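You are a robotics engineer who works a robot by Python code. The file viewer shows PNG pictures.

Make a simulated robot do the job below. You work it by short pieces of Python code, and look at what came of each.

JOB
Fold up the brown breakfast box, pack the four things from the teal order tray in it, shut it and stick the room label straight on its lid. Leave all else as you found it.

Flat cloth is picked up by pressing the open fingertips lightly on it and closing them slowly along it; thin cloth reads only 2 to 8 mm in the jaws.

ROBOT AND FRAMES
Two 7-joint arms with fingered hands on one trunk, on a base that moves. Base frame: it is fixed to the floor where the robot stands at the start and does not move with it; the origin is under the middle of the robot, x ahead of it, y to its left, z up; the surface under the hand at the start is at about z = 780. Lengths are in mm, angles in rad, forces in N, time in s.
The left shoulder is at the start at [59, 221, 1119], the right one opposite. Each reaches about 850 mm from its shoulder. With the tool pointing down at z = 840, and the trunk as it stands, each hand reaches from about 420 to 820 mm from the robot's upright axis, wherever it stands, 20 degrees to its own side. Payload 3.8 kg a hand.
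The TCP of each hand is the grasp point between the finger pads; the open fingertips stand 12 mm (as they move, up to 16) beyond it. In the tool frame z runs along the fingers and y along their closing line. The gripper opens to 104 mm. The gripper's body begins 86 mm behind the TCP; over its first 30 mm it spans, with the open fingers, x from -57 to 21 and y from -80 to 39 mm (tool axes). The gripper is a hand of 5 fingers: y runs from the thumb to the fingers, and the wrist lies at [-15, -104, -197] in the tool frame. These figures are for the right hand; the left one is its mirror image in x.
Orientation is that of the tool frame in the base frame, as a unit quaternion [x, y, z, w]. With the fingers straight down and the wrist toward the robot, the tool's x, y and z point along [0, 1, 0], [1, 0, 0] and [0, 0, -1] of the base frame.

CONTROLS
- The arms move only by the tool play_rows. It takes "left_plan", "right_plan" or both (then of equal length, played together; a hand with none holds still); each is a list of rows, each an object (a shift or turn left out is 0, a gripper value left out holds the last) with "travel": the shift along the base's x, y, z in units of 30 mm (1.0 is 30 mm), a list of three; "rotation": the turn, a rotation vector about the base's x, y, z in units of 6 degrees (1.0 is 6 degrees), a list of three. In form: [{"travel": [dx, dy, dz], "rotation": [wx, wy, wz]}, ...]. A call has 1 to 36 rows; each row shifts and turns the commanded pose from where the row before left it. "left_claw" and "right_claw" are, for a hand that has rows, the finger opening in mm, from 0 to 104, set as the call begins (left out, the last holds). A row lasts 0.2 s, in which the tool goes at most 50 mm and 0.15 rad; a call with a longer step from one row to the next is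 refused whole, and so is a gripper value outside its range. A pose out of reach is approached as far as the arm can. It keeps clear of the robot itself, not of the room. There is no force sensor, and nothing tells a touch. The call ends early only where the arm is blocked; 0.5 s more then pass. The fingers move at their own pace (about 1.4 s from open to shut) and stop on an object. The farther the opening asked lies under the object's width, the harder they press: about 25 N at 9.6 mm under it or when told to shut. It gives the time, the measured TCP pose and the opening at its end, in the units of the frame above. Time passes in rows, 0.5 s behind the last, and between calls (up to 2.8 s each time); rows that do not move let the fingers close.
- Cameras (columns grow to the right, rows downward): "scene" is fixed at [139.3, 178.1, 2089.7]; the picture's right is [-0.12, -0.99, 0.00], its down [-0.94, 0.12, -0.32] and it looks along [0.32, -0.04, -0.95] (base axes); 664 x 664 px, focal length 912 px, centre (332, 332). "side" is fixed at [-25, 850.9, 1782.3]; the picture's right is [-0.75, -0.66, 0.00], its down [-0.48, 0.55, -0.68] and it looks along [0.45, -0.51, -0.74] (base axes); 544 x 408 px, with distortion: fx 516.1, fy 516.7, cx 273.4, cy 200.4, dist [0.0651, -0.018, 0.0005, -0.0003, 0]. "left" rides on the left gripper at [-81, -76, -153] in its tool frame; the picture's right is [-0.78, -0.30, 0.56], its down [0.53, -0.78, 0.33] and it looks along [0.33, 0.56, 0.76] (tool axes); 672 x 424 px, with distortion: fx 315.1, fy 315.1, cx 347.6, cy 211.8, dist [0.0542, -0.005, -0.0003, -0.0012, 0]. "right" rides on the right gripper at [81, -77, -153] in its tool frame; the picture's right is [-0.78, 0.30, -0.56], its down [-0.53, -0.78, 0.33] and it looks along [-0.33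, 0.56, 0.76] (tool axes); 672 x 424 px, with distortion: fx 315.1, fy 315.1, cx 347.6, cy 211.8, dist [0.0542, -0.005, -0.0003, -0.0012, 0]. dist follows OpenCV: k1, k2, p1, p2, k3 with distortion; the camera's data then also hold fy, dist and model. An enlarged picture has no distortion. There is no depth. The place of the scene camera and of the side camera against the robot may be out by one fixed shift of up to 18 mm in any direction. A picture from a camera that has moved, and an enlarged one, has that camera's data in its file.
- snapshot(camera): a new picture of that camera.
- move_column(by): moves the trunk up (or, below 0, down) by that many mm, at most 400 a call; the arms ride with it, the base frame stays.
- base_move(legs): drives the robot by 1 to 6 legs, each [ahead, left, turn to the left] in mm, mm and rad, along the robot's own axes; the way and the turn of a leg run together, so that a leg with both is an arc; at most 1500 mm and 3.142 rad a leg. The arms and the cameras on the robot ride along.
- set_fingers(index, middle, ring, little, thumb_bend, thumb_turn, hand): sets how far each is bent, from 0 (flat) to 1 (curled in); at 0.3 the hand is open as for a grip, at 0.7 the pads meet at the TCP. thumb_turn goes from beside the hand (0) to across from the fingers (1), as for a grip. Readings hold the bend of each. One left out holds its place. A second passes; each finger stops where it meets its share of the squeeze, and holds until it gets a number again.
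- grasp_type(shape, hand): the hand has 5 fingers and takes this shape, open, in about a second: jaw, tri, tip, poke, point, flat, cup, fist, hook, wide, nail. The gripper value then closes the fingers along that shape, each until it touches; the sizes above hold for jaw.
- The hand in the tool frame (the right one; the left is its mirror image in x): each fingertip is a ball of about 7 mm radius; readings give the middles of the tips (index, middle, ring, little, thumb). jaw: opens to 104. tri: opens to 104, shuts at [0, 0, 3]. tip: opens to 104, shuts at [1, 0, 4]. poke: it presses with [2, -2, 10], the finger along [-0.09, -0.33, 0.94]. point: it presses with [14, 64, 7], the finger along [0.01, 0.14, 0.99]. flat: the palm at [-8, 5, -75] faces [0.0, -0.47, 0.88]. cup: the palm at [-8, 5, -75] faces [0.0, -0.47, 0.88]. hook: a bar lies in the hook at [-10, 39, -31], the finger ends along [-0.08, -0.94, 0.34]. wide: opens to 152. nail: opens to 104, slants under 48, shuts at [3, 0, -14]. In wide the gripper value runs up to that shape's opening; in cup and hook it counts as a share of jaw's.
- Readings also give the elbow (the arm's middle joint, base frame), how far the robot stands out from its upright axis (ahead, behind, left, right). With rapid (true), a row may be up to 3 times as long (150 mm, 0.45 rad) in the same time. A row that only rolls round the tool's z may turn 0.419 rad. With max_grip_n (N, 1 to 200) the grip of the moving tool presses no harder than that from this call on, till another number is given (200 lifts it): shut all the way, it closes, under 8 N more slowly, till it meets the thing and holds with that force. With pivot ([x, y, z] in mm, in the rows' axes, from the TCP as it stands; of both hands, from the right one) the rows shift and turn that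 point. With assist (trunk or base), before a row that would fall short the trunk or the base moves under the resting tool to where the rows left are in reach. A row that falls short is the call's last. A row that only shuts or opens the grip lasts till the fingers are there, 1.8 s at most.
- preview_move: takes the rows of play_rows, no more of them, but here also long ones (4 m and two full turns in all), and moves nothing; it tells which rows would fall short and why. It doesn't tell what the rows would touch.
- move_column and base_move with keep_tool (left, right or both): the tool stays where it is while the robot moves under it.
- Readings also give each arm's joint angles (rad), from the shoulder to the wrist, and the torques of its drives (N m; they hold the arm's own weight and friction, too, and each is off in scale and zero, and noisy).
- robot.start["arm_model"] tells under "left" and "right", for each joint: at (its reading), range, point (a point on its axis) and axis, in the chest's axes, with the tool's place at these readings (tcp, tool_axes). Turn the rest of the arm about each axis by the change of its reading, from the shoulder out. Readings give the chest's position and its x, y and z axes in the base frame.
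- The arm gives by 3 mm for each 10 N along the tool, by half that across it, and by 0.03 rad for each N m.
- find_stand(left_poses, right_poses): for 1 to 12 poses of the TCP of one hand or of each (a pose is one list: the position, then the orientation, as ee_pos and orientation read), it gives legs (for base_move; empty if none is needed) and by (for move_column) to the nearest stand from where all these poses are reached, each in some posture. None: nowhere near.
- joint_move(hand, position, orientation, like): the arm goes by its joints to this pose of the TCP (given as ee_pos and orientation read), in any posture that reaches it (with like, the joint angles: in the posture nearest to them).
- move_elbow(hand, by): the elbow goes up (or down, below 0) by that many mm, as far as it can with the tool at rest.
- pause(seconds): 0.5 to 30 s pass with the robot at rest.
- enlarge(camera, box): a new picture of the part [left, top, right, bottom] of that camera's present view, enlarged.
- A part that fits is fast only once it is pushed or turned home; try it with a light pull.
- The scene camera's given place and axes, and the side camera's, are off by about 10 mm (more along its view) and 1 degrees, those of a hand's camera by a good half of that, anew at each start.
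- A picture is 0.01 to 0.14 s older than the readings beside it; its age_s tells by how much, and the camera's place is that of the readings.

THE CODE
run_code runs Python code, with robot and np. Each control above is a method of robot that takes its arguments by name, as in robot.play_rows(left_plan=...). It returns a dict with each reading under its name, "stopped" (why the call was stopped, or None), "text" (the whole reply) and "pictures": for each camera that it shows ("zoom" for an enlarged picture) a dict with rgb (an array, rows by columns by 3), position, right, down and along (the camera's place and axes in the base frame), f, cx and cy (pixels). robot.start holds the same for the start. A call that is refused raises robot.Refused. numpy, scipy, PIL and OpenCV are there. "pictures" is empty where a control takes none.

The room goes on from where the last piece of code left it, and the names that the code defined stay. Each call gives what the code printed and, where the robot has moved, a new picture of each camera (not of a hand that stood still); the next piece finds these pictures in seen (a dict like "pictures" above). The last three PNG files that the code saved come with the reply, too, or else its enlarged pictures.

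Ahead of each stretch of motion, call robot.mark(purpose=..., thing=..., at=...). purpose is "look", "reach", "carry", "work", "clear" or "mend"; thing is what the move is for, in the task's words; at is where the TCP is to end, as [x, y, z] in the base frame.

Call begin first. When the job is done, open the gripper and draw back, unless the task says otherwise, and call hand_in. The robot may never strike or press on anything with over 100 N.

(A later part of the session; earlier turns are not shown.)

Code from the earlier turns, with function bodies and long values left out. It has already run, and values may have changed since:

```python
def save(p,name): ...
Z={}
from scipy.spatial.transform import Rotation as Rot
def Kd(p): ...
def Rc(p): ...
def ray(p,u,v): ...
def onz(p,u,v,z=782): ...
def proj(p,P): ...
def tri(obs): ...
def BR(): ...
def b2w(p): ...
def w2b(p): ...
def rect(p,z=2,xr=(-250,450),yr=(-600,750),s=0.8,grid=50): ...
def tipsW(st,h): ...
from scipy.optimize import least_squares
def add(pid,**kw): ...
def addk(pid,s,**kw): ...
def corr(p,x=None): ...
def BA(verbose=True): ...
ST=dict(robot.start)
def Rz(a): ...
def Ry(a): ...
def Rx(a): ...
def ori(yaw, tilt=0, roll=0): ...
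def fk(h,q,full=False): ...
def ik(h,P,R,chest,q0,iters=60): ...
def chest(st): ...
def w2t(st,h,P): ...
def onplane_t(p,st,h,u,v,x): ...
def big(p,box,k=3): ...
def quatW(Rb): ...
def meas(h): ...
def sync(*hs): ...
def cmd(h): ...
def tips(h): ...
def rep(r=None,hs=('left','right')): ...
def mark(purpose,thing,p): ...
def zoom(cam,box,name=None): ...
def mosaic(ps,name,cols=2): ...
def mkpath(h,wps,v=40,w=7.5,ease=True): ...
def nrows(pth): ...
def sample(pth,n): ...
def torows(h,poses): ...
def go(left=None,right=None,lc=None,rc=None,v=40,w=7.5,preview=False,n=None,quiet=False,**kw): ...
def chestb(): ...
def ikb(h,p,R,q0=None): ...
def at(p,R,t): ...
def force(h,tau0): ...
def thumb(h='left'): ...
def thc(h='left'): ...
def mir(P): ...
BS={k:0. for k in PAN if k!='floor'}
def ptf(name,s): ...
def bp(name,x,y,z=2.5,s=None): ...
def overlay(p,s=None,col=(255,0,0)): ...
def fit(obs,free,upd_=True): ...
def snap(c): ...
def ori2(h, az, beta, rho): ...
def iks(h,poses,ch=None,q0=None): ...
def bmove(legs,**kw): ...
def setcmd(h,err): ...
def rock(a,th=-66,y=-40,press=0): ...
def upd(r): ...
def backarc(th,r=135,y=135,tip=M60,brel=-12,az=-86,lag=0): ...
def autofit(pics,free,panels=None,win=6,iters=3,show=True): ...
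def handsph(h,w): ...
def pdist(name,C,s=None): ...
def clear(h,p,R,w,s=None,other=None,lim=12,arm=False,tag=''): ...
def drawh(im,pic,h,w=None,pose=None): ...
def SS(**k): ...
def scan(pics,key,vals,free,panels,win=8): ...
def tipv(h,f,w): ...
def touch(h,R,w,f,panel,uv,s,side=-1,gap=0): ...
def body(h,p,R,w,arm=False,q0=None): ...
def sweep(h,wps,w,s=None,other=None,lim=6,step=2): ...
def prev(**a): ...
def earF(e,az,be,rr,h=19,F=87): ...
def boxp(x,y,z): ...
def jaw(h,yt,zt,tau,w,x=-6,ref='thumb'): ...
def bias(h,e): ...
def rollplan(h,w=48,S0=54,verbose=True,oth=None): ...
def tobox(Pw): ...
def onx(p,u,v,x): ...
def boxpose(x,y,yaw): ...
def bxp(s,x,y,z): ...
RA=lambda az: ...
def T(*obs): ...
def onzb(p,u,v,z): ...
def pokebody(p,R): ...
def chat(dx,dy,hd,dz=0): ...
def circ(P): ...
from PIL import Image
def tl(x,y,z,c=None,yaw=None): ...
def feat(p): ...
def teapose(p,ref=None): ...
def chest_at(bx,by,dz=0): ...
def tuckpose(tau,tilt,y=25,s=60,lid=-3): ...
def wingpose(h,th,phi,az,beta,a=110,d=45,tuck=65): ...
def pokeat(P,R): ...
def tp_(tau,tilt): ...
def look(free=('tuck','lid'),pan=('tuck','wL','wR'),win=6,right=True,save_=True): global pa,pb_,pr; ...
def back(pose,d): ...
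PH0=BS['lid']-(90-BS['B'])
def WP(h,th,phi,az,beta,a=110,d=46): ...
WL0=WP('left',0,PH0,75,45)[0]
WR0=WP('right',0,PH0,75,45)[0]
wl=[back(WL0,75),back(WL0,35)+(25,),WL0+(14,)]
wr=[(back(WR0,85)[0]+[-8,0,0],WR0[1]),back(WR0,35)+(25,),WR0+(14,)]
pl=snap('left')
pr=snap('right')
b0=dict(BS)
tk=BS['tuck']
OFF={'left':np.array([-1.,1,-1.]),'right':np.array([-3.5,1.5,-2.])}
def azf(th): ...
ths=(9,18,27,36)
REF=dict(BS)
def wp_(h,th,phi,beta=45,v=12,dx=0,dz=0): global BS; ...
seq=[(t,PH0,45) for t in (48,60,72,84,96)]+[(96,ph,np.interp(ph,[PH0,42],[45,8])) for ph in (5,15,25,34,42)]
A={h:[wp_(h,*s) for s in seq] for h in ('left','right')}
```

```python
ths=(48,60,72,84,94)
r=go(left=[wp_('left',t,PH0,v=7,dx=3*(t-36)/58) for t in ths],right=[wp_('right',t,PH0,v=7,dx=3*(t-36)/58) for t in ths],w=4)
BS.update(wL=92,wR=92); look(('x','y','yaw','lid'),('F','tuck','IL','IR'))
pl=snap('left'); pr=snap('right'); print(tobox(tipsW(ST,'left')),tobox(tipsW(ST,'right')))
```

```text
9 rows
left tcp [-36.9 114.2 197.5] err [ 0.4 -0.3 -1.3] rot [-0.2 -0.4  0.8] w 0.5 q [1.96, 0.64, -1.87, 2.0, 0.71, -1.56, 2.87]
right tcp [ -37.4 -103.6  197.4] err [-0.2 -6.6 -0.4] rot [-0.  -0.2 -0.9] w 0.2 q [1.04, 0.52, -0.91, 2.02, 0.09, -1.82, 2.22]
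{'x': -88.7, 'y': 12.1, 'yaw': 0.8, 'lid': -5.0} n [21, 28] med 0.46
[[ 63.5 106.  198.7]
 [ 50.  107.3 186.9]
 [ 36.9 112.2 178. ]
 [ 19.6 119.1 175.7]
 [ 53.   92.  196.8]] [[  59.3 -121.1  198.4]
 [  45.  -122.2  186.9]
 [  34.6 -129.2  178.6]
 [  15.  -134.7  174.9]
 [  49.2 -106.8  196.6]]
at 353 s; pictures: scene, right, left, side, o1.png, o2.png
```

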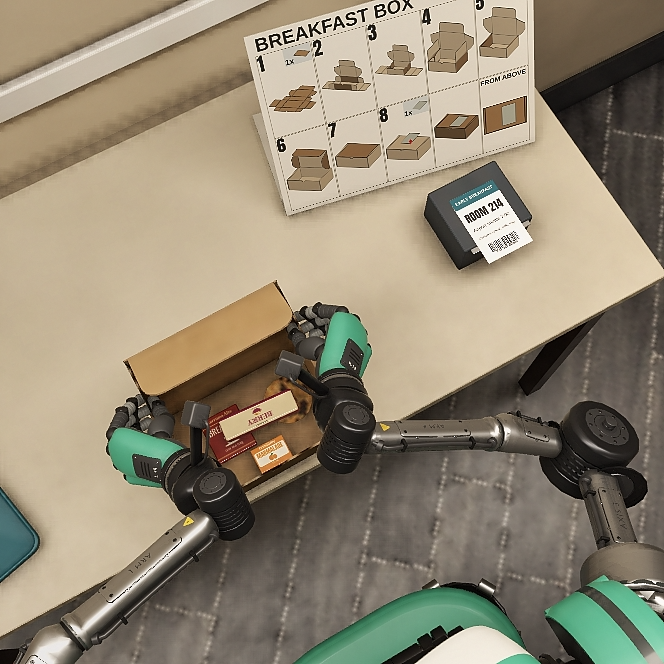

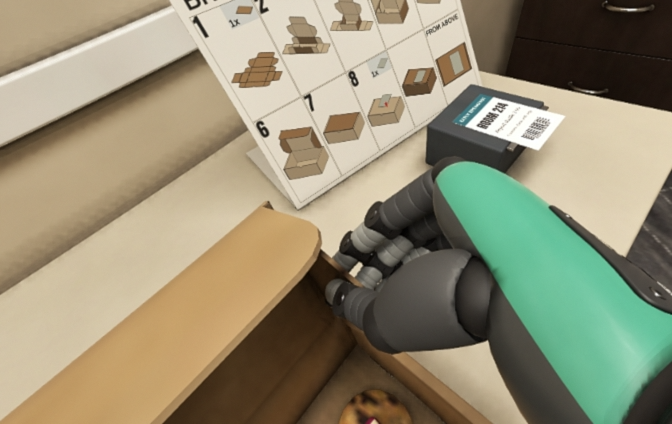

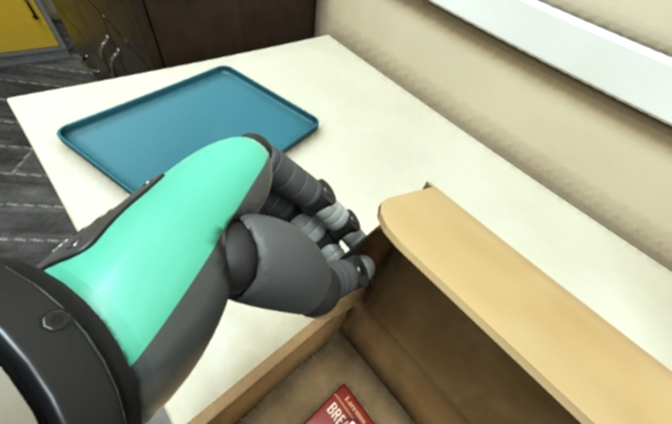

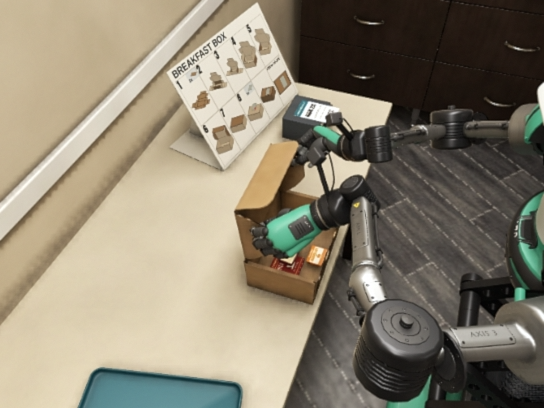

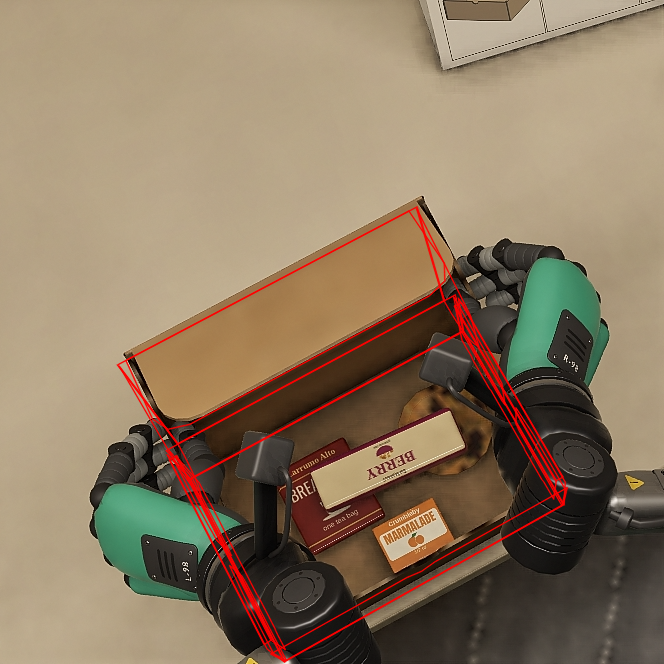

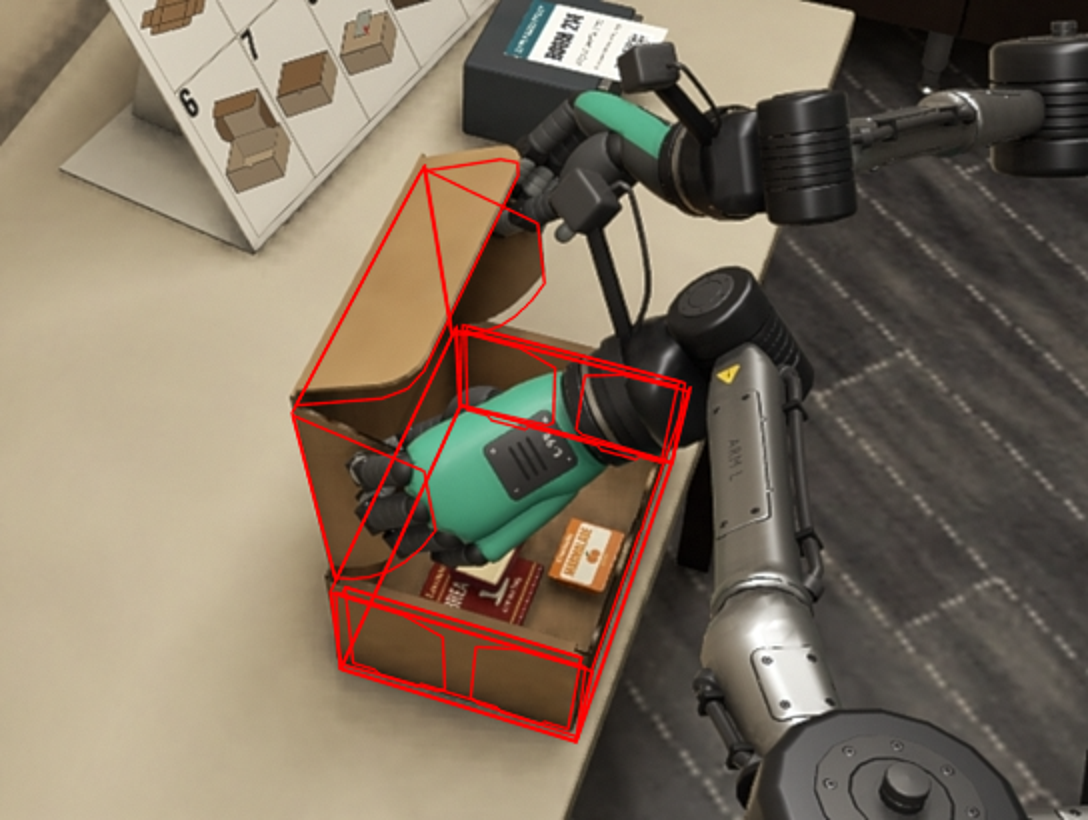

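```python
Z['z1']=zoom('side',[225,215,330,310],'z1'); Z['z2']=zoom('side',[255,135,350,220],'z2'); Z['z3']=zoom('scene',[110,270,360,520],'z3')
```

```text
at 353 s; pictures: z1.png, z2.png, z3.png
```

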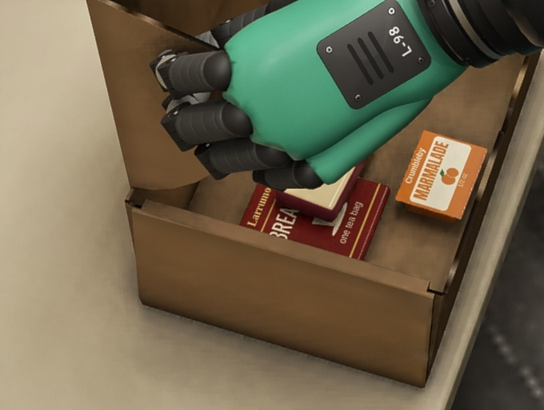

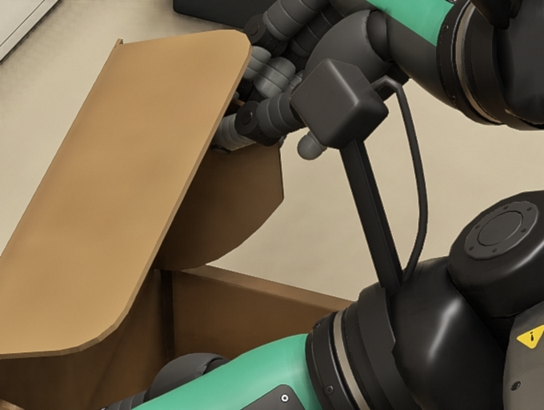

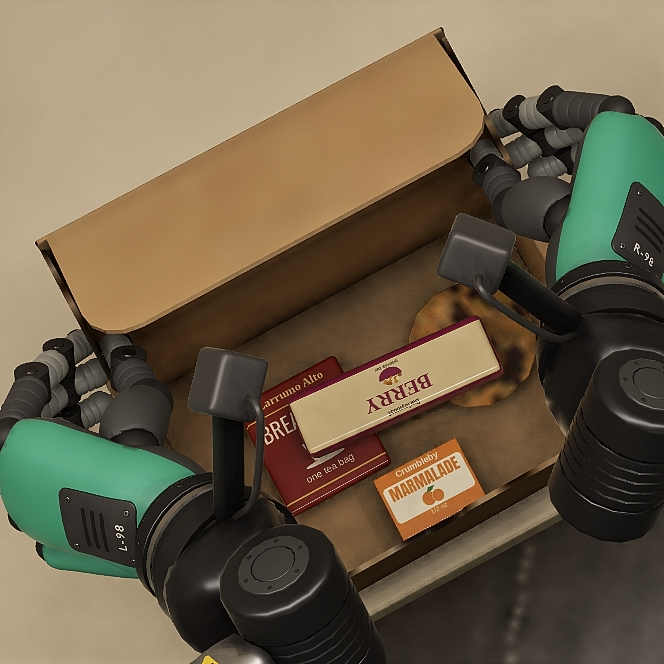

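```python
def ptfit(obs,free,apply=True):
    qs={id(o[0]):corr(o[0]) for o in obs}; x0=np.array([BS[k] for k in free],float)
    def res(x,pr_=False):
        s=dict(BS); s.update(zip(free,x)); out=[]
        for p,u,v,n,a,b,c in obs:
            q=qs[id(p)]; P=b2w(bp(n,a,b,c,s)); e=(proj(q,P[None])[0]-[u,v])*np.linalg.norm(P-q['position'])/q['f']; out+=list(e)
            if pr_: print('  ',n,a,b,e)
        return np.r_[out,(x-x0)*0.03]
    so=least_squares(res,x0,loss='soft_l1',f_scale=1.5); res(so.x,True); print({k:round(float(v),1) for k,v in zip(free,so.x)})
    if apply: BS.update(zip(free,map(float,so.x)))
z1,z2,z3=Z['z1'],Z['z2'],Z['z3']
obs=[(z1,140,300,'SL',78,118,0),(z1,425,386,'SL',-78,118,0),(z1,129,204,'SL',78,202,0),(z1,434,293,'SL',-78,202,0),(z1,130,187,'lid',162,109,0),
(z2,120,40,'lid',311,-109,0),(z2,283,198,'wR',225,-180.5,1.5),(z3,36,242,'lid',311,109,0),(z3,441,28,'lid',311,-109,0),(z3,503,160,'wR',290,-147,1)][:9]
ptfit(obs,['x','y','yaw','lid','wR','z','pitch'],False)
ptfit(obs,['x','y','yaw','lid','wR'])
print(tobox(tipsW(ST,'left'))[[0,1,4]],tobox(tipsW(ST,'right'))[[0,1,4]])
for h,s_ in (('left',1),('right',-1)):
    t=tips(h); m=(t[0]+t[4])/2; R,tt=ptf('lid',BS); L=(m-tt)@R; print(h,'a',L[0]-161,'d',L[2]-1.5,'y',L[1],'theta',90+np.degrees(np.arctan2(108-s_*L[1],L[2]-1.5)))
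```

```text
SL 78 118 [-0.1  0.6]
   SL -78 118 [-0.1 -0.2]
   SL 78 202 [1.4 1.5]
   SL -78 202 [-0.6  0.1]
   lid 162 109 [-0.8  0.5]
   lid 311 -109 [ 0.3 -1.9]
   wR 225 -180.5 [-0. -0.]
   lid 311 109 [-0.7  0.3]
   lid 311 -109 [ 2.2 -1.2]
{'x': -84.8, 'y': 4.5, 'yaw': 0.9, 'lid': -2.3, 'wR': 89.8, 'z': 2.1, 'pitch': -1.0}
   SL 78 118 [-0.8  0.2]
   SL -78 118 [-0.9  0.1]
   SL 78 202 [2.  1.6]
   SL -78 202 [0. 1.]
   lid 162 109 [-0.2  0.5]
   lid 311 -109 [ 0.  -1.9]
   wR 225 -180.5 [-0.4 -0.2]
   lid 311 109 [0.2 0.7]
   lid 311 -109 [ 2.5 -1.7]
{'x': -83.1, 'y': 3.5, 'yaw': 1.2, 'lid': -3.2, 'wR': 89.9}
[[ 58.6 114.4 198.7]
 [ 45.2 115.8 186.9]
 [ 48.1 100.5 196.8]] [[  53.2 -112.7  198.4]
 [  38.8 -113.8  186.9]
 [  43.1  -98.3  196.6]]
left a 109.52028201405 d 41.09376940648673 y 107.41932126891757 theta 90.80956862522366
right a 108.753547764796 d 46.293107204586036 y -105.5149602913 theta 93.0727200821742
at 353 s; pictures: none, as the robot has not moved
```

```python
HG=bp('lid',161,0,1.5); AX=Rz(BS['yaw'])@[0,-1,0.]; print(HG)
G0={h:cmd(h) for h in ('left','right')}; LID0=BS['lid']
def lidrot(h,ang,inw=3.0,dx=0,dz=0,v=8,frac=1.0):
    Rr=Rot.from_rotvec(np.radians(ang)*AX).as_matrix(); Ro=Rot.from_rotvec(np.radians(ang*frac)*AX).as_matrix(); p,R=G0[h]; sg=1 if h=='left' else -1
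    return (HG+Rr@(p-HG)+[dx,-sg*inw,dz],Ro@R,v)
A={h:[lidrot(h,a,dx=a*0.15,dz=-min(a,10)*0.15) for a in (0,10,20,30,40,52)] for h in G0}
print(A['left'][-1][0],A['right'][-1][0]); print(prev(**A))
iks('left',[a[:2] for a in A['left'][1::2]]); iks('right',[a[:2] for a in A['right'][1::2]])
for a in (30,46,52):
    s=SS(lid=LID0+a,wL=95,wR=95); pl_,Rl_,_=lidrot('left',a); pr_,Rr_,_=lidrot('right',a)
    clear('left',pl_,Rl_,2,s,body('right',pr_,Rr_,2),lim=15); clear('right',pr_+[0,-6,0],Rr_,2,s,lim=15)
```

```text
[-0.8  5.2 84.4]
[-106.4  109.9  126.3] [-104.   -95.5  122.4]
every row is in reach
True
[-55.1 111.1 189.6] [0.51, 0.11, -0.55, 2.11, -0.57, -1.56, 1.81] 0.0 0.0 elbow [-452.1  244.2   81.4] wrist [-254.7   77.3  285.2]
[-85.4 110.4 164.8] [0.12, 0.09, -0.54, 2.15, -1.04, -1.05, 2.12] 0.0 0.0 elbow [-560.9  237.1   54.7] wrist [-305.5   76.2  186.2]
[-106.4  109.9  126.3] [0.17, 0.35, -0.77, 1.89, -1.57, -1.14, 2.94] 0.0 0.0 elbow [-551.4  308.6   66.8] wrist [-318.5   75.8   63.4]
[-54.8 -94.3 187.9] [0.44, 0.03, -0.49, 2.12, -0.62, -1.5, 1.73] 0.0 0.0 elbow [-464.6 -209.3   74.1] wrist [-255.   -65.7  283.7]
[-84.2 -95.  161.8] [0.1, 0.09, -0.52, 2.16, -1.03, -1.02, 2.12] 0.0 0.0 elbow [-562.5 -226.6   54.6] wrist [-305.2  -66.8  183.6]
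[-104.   -95.5  122.4] [0.16, 0.37, -0.75, 1.89, -1.56, -1.12, 2.97] 0.0 0.0 elbow [-548.9 -300.7   67.8] wrist [-317.  -67.   60.]
 left [-89.9 110.4 166.3] ['wL:thumb0 -5']
 right [ -88.7 -101.   163.3] ['wR:indextip -4']
 left [-109.1  110.   139.2] ['wL:thumb0 -5', 'SL:littletip 15', 'spL:littletip 15']
 right [-107.  -101.4  135.5] ['wR:indextip -4', 'SR:littletip 10', 'spR:littletip 10', 'IR:littletip 14']
 left [-114.2  109.9  127.8] ['eFL:littletip 13', 'wL:thumb0 -5', 'SL:littletip 8', 'spL:littletip 9', 'IL:littletip 14']
 right [-111.8 -101.5  123.9] ['F:thumb2 15', 'eFR:littletip 8', 'wR:indextip -4', 'SR:littletip 4', 'spR:littletip 5', 'IR:ringtip 10']
at 353 s; pictures: scene, side
```

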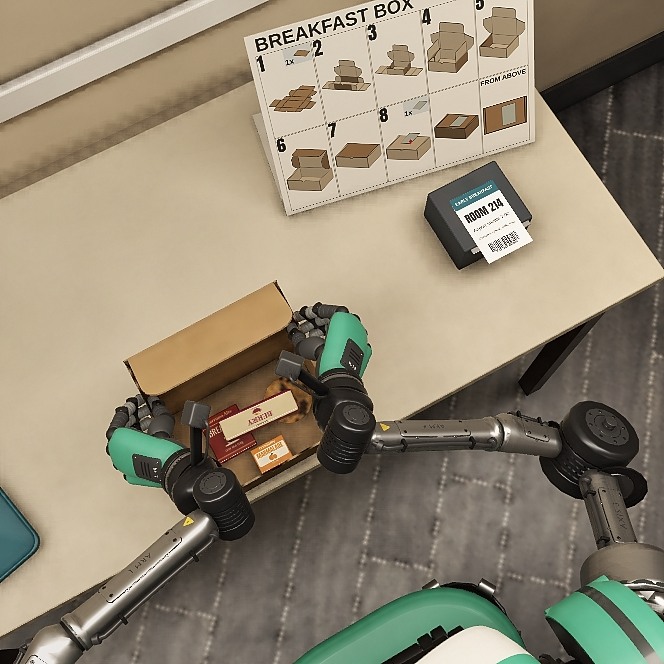

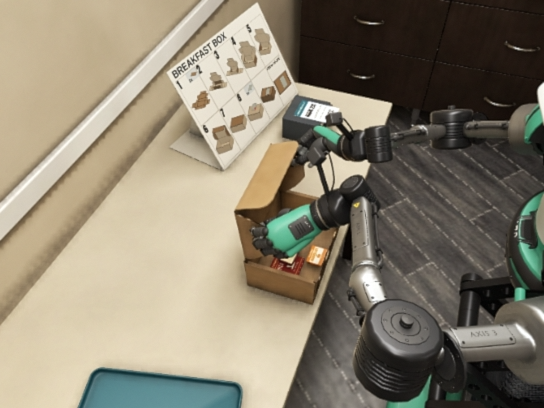

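```python
def LR(h,a,v=6): return lidrot(h,a,dx=a*0.15,dz=-min(a,10)*0.15,v=v,frac=0.88)
mark('work','box lid',LR('left',52)[0])
r=go(left=[LR('left',a) for a in (1,8,16,24,32)],right=[LR('right',a) for a in (1,8,16,24,32)],w=3)
Z['z1']=zoom('side',[225,215,330,310],'z1'); Z['z2']=zoom('side',[255,150,350,235],'z2'); Z['z3']=zoom('scene',[110,280,360,530],'z3')
```

```text
12 rows
left tcp [-87.3 111.6 161.9] err [0.6 1.2 0.2] rot [-0.8 -0.1  0.8] w 0.4 q [1.42, 0.7, -1.77, 2.17, -0.24, -1.84, 3.02]
right tcp [ -88.  -100.2  160.9] err [-1.4 -5.1  2.2] rot [ 0.1 -0.5 -0.8] w 0.7 q [0.81, 0.7, -1.19, 2.19, -0.59, -1.64, 2.65]
at 356 s; pictures: scene, right, left, side, z1.png, z2.png, z3.png
```

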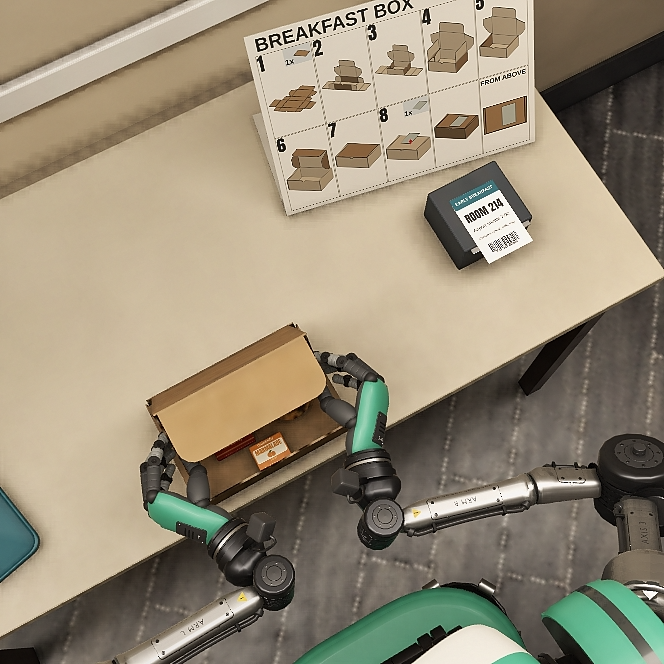

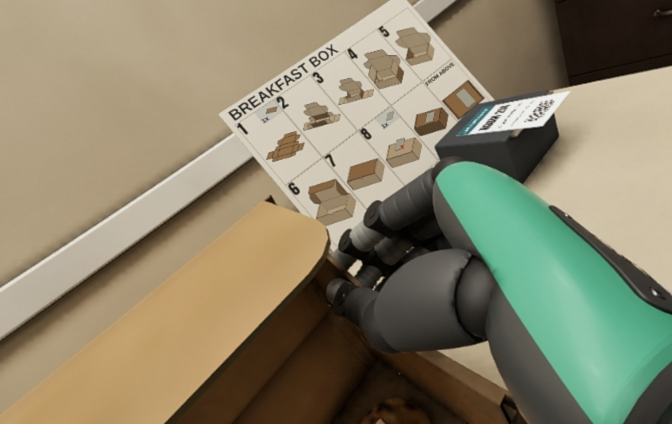

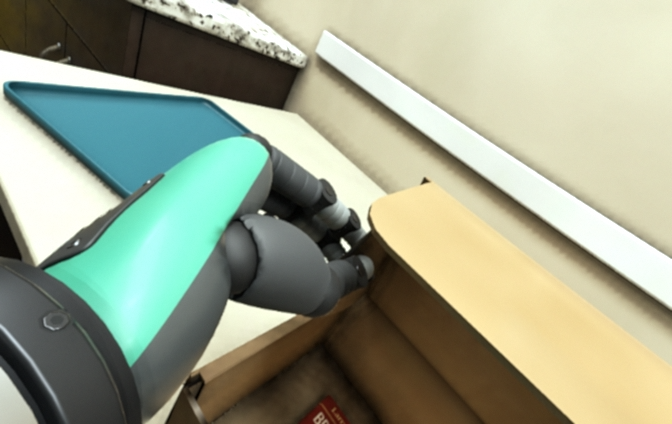

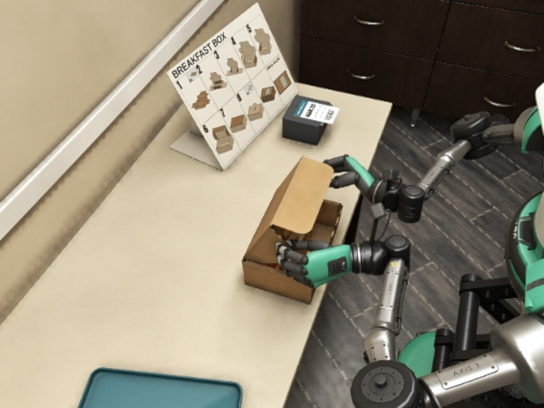

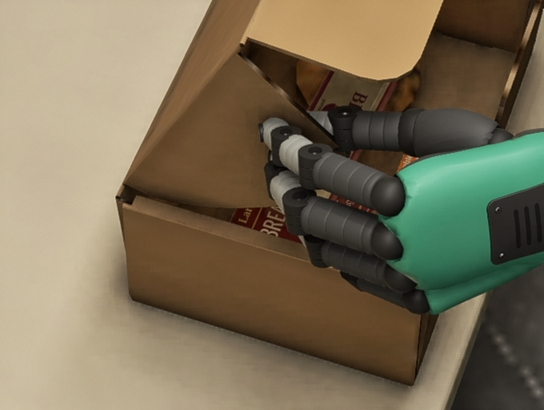

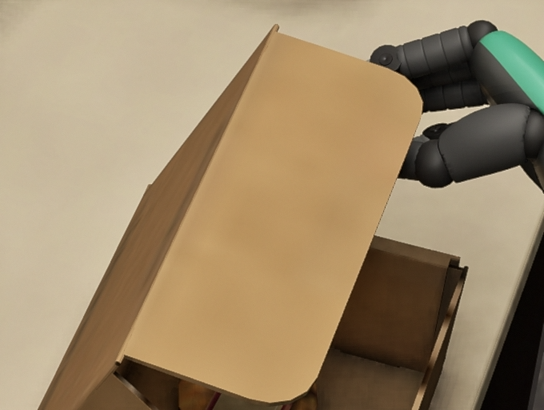

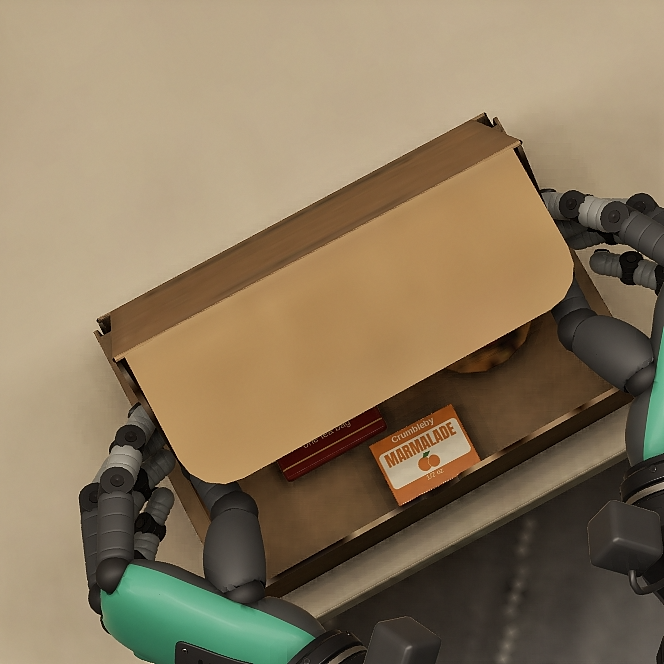

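```python
Z['z1']=zoom('right',[290,260,450,400],'z1'); Z['z2']=zoom('scene',[280,315,325,365],'z2')
A={h:[LR(h,a) for a in (39,46,53)] for h in G0}
t=robot.preview_move(**{h+'_plan':torows(h,sample(mkpath(h,A[h]),8)) for h in A})['text']; print(t[:600])
```

```text
every row is in reach
left fingertips at the last pose, as now bent (base frame): [[359.0, 357.0, 912.0], [360.0, 357.0, 894.0], [354.0, 359.0, 877.0], [342.0, 364.0, 862.0], [359.0, 342.0, 901.0]]
right fingertips at the last pose, as now bent (base frame): [[441.0, 157.0, 909.0], [439.0, 155.0, 890.0], [440.0, 148.0, 875.0], [433.0, 138.0, 859.0], [429.0, 166.0, 898.0]]
at 356 s; pictures: scene, side, z1.png, z2.png
```

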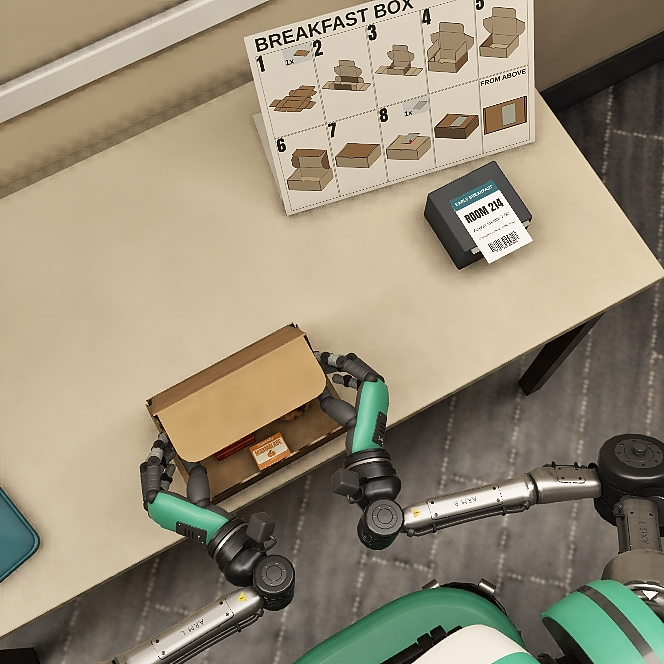

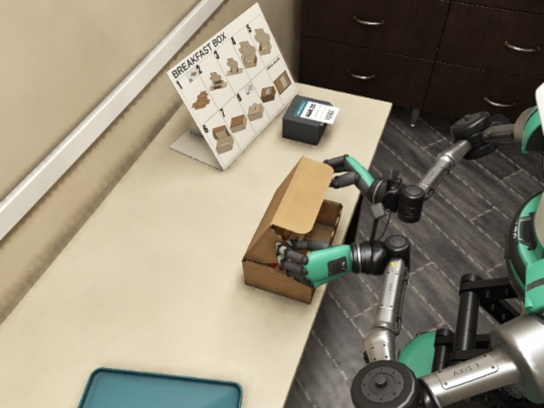

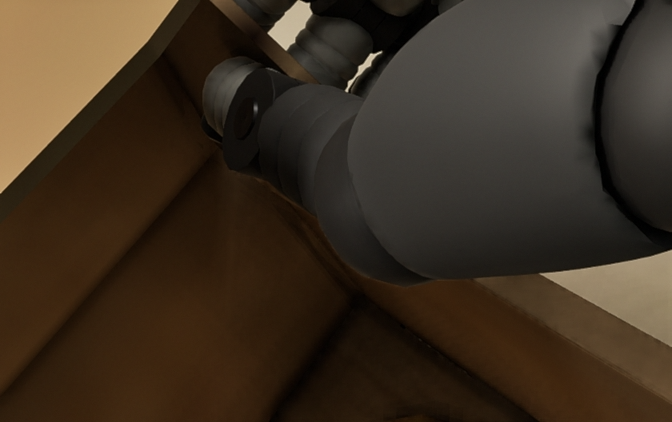

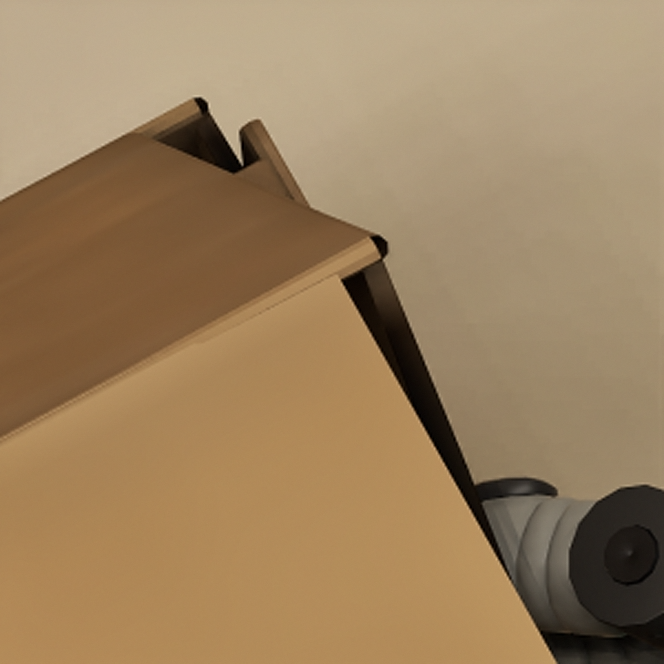

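```python
r=go(left=A['left'],right=A['right'],w=2.5)
Z['z1']=zoom('side',[225,190,345,310],'z1'); Z['z2']=zoom('right',[250,230,500,424],'z2'); Z['z3']=zoom('scene',[110,290,370,550],'z3')
print(tips('left'),tips('right'))
```

```text
9 rows
left tcp [-106.6  110.8  124.8] err [0.5 0.9 0.5] rot [-0.9 -0.1  0.5] w 0.4 q [0.84, 0.65, -1.48, 1.97, -0.99, -1.7, 3.01]
right tcp [-104.7 -101.6  123.3] err [-0.3 -6.1  2.9] rot [ 0.3 -0.7 -1. ] w 1.3 q [0.72, 0.67, -1.36, 1.97, -1.06, -1.62, 3.0]
[[-101.   114.7  133.6]
 [-101.3  116.9  116. ]
 [-104.9  120.3   99.1]
 [-114.4  128.5   85.4]
 [-106.3  102.4  123.1]] [[ -98.4 -107.7  131.9]
 [ -99.7 -108.   113.8]
 [-101.1 -114.4   99.5]
 [-110.7 -120.5   86.1]
 [-104.3  -93.3  120.6]]
at 358 s; pictures: scene, right, left, side, z1.png, z2.png, z3.png
```

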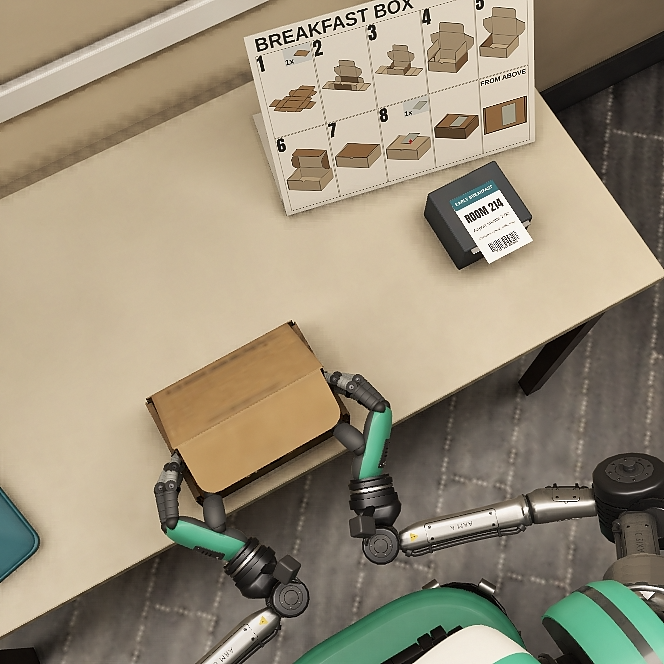

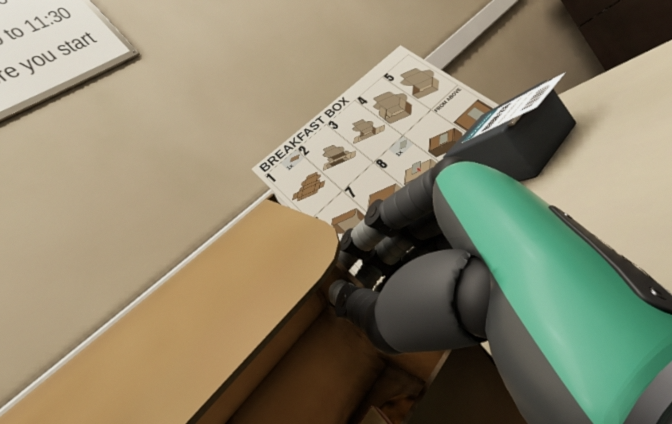

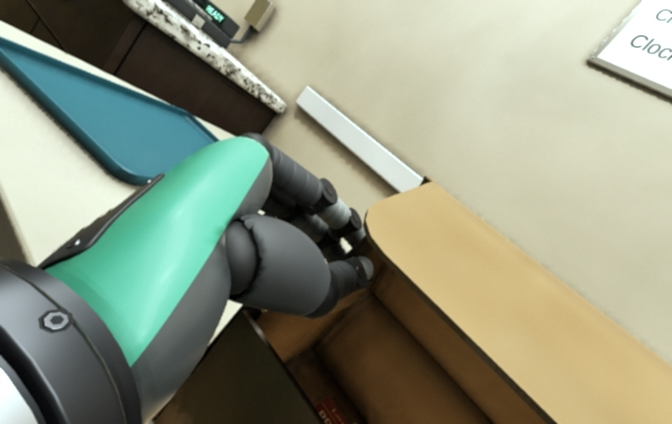

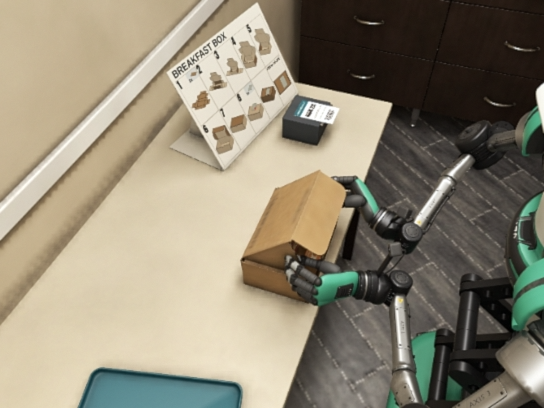

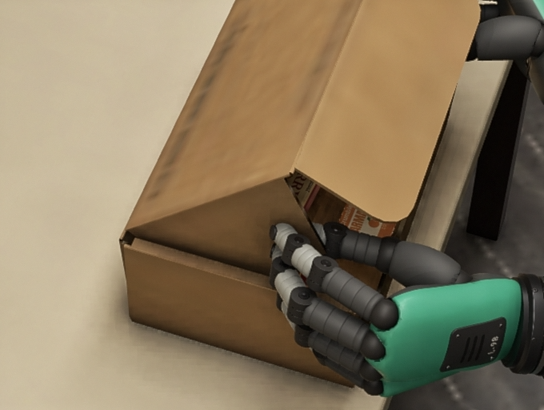

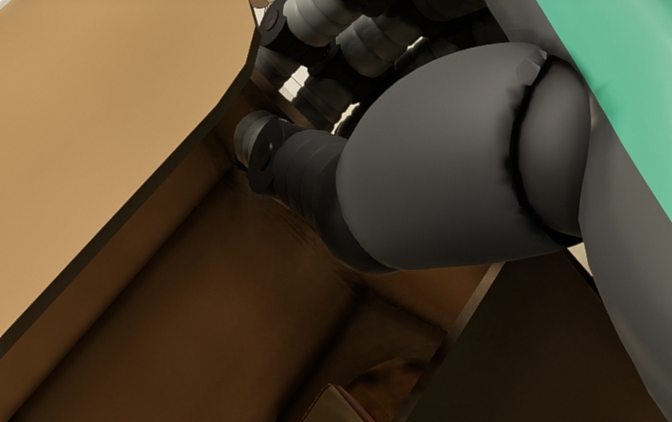

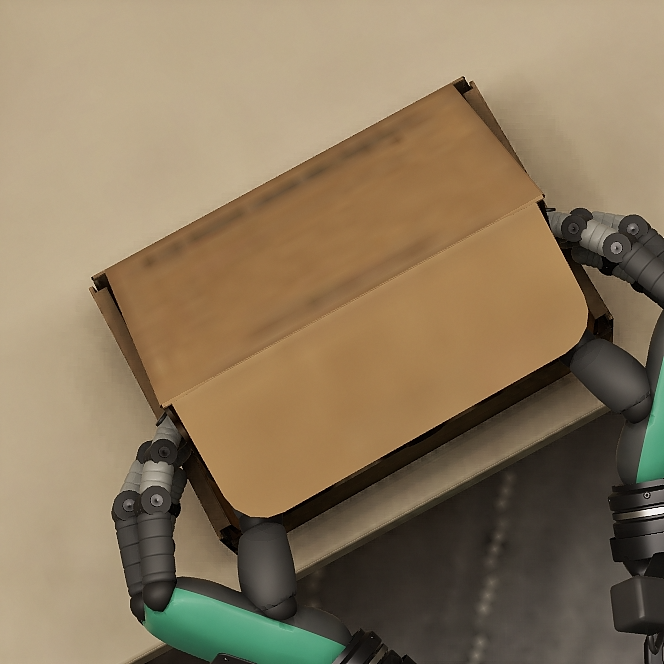

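```python
z1,z3=Z['z1'],Z['z3']
BS.update(lid=50,wL=93,wR=93)
obs=[(z3,92,277,'B',161,117,0),(z3,464,78,'B',161,-117,0),(z3,162,405,'lid',311,109,0),(z3,544,196,'lid',311,-109,0),(z3,222,540,'SL',-78,202,0),(z3,612,317,'SR',-78,-202,0),
(z1,131,320,'SL',78,118,0),(z1,122,246,'SL',78,202,0),(z1,291,174,'lid',311,109,0)]
ptfit(obs,['x','y','yaw','lid','B'])
print(w2b(T((z3,162,405),(z1,291,174))[0]),bp('lid',311,109,0))
pl=snap('left'); pr=snap('right')
autofit([pl,pr,z1,z3],['tuck'],['tuck'],8)
Image.fromarray(overlay(z3)).resize((1000,1000)).save('o1.png'); Image.fromarray(overlay(z1)).resize((1088,820)).save('o2.png');Image.fromarray(np.vstack([overlay(pl),overlay(pr)])).resize((1008,1272)).save('o3.png')
```

```text
B 161 117 [-0.8  1.1]
   B 161 -117 [ 1.6 -1.5]
   lid 311 109 [-1.5  1.5]
   lid 311 -109 [ 1.4 -1.2]
   SL -78 202 [-0.6 -0.4]
   SR -78 -202 [1.5 0.1]
   SL 78 118 [-1.4  0. ]
   SL 78 202 [1.2 0.1]
   lid 311 109 [-0.5  0.6]
{'x': -75.1, 'y': 4.2, 'yaw': 1.1, 'lid': 47.7, 'B': 88.0}
[-102.2  110.8  189. ] [-102.6  112.7  190.2]
{'tuck': 69.1} n [3, 7, 15, 18] med 1.14
at 358 s; pictures: o1.png, o2.png, o3.png
```

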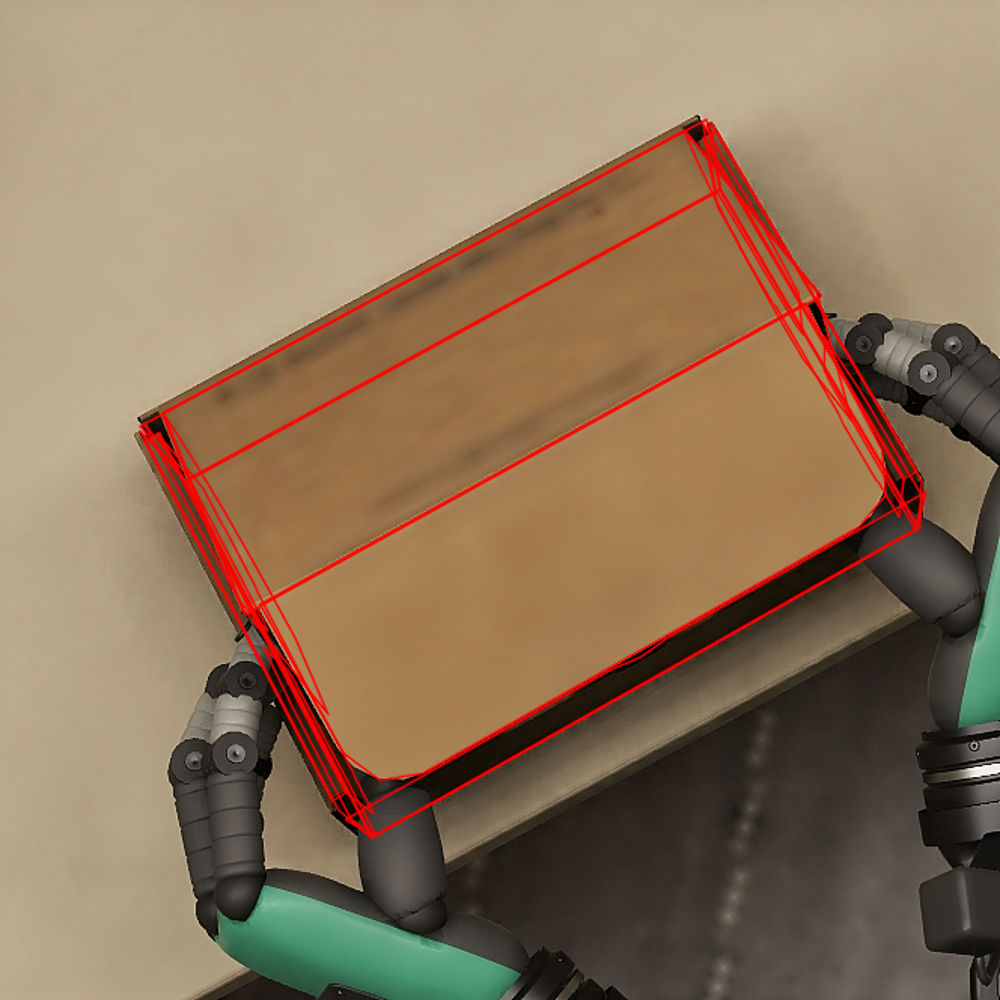

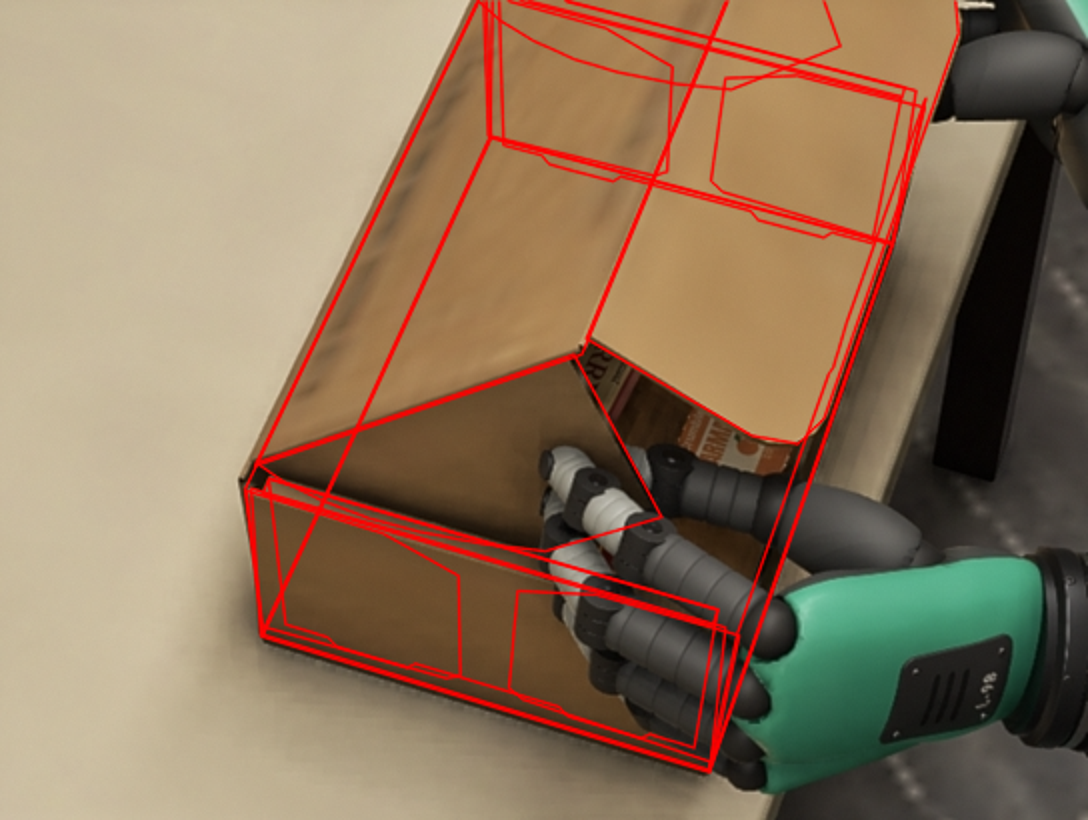

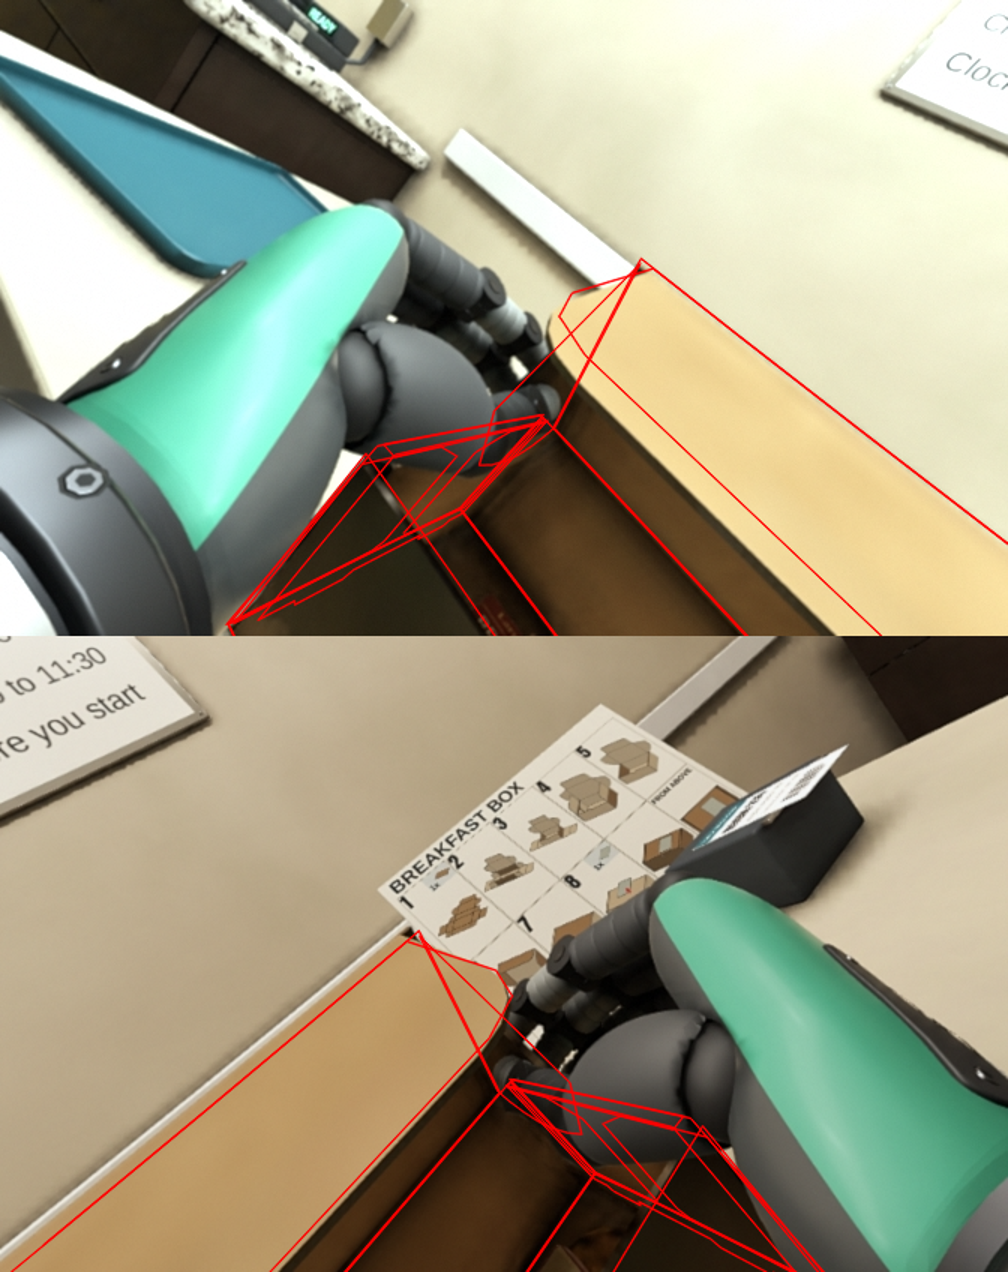

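```python
BS['tuck']=74
def lidtouch(a,y,s,R,w=8,gap=0,h='right',f='index'):
    Rp,t=ptf('lid',s); n=Rp@[0,0,-1.]; P=Rp@[161+a,y,0]+t
    return at(P+n*(7+gap),R,tipv(h,f,w)),R
Rtop=ori(80,0)
PT=lidtouch(78,-20,BS,Rtop); print(PT[0]); clear('right',*PT,8,None,body('left',*meas('left'),2),arm=True)
p0,R0_=cmd('right')
wr=[(p0+R0_@[0,0,-72]+[0,0,1],None,18),(p0+[-95,-85,25],ori2('right',45,20,55)),((-135,-175,225),ori(70,25)),((-50,-70,228),ori(80,5)),(PT[0]+[12,-3,35],Rtop,25),(PT[0]+[4,0,6],Rtop,12)]
sweep('right',wr,26,None,body('left',*meas('left'),2),lim=15)
print(prev(right=wr))
```

```text
[-39.8 -27.1 148.5]
 right [-39.8 -27.1 148.5] ['lid:indextip -0']
sweep right 31 {'wR': (3, 'indextip', 0), 'SR': (11, 'ringtip', 0), 'spR': (10, 'ringtip', 0), 'IR': (15, 'ringtip', 0), 'lid': (8, 'thumbtip', 30)}
every row is in reach
True
at 358 s; pictures: scene, side
```

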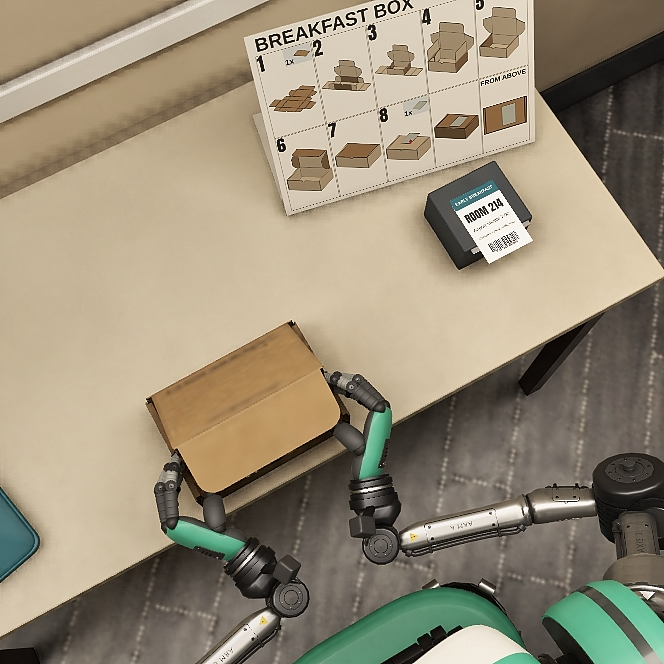

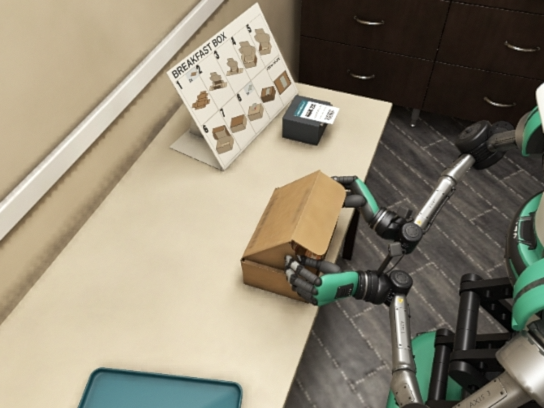

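```python
mark('reach','box lid',PT[0])
go(right=[(p0+[0,-3,2],None,1,3)],rc=28,max_grip_n=200,quiet=True)
r=go(right=[(wr[0][0]+[0,-2,1],None,16),wr[1]],quiet=True)
r=go(right=wr[2:],rc=8)
Z['z1']=zoom('side',[225,160,365,310],'z1'); Z['z3']=zoom('scene',[110,290,370,550],'z3'); print(tips('right'))
```

```text
21 rows
right tcp [-34.4 -29.2 151.1] err [ 1.3 -2.1 -3.4] rot [ 0.3 -0.2  0.1] w 8.3 q [1.35, 0.4, -0.91, 1.25, -1.67, 1.41, 2.43]
[[-38.  -17.3 147.6]
 [-22.2 -20.8 147. ]
 [ -4.2 -21.9 149.6]
 [ 10.4 -24.3 163.1]
 [-36.6 -41.1 148. ]]
at 369 s; pictures: scene, right, side, z1.png, z3.png
```

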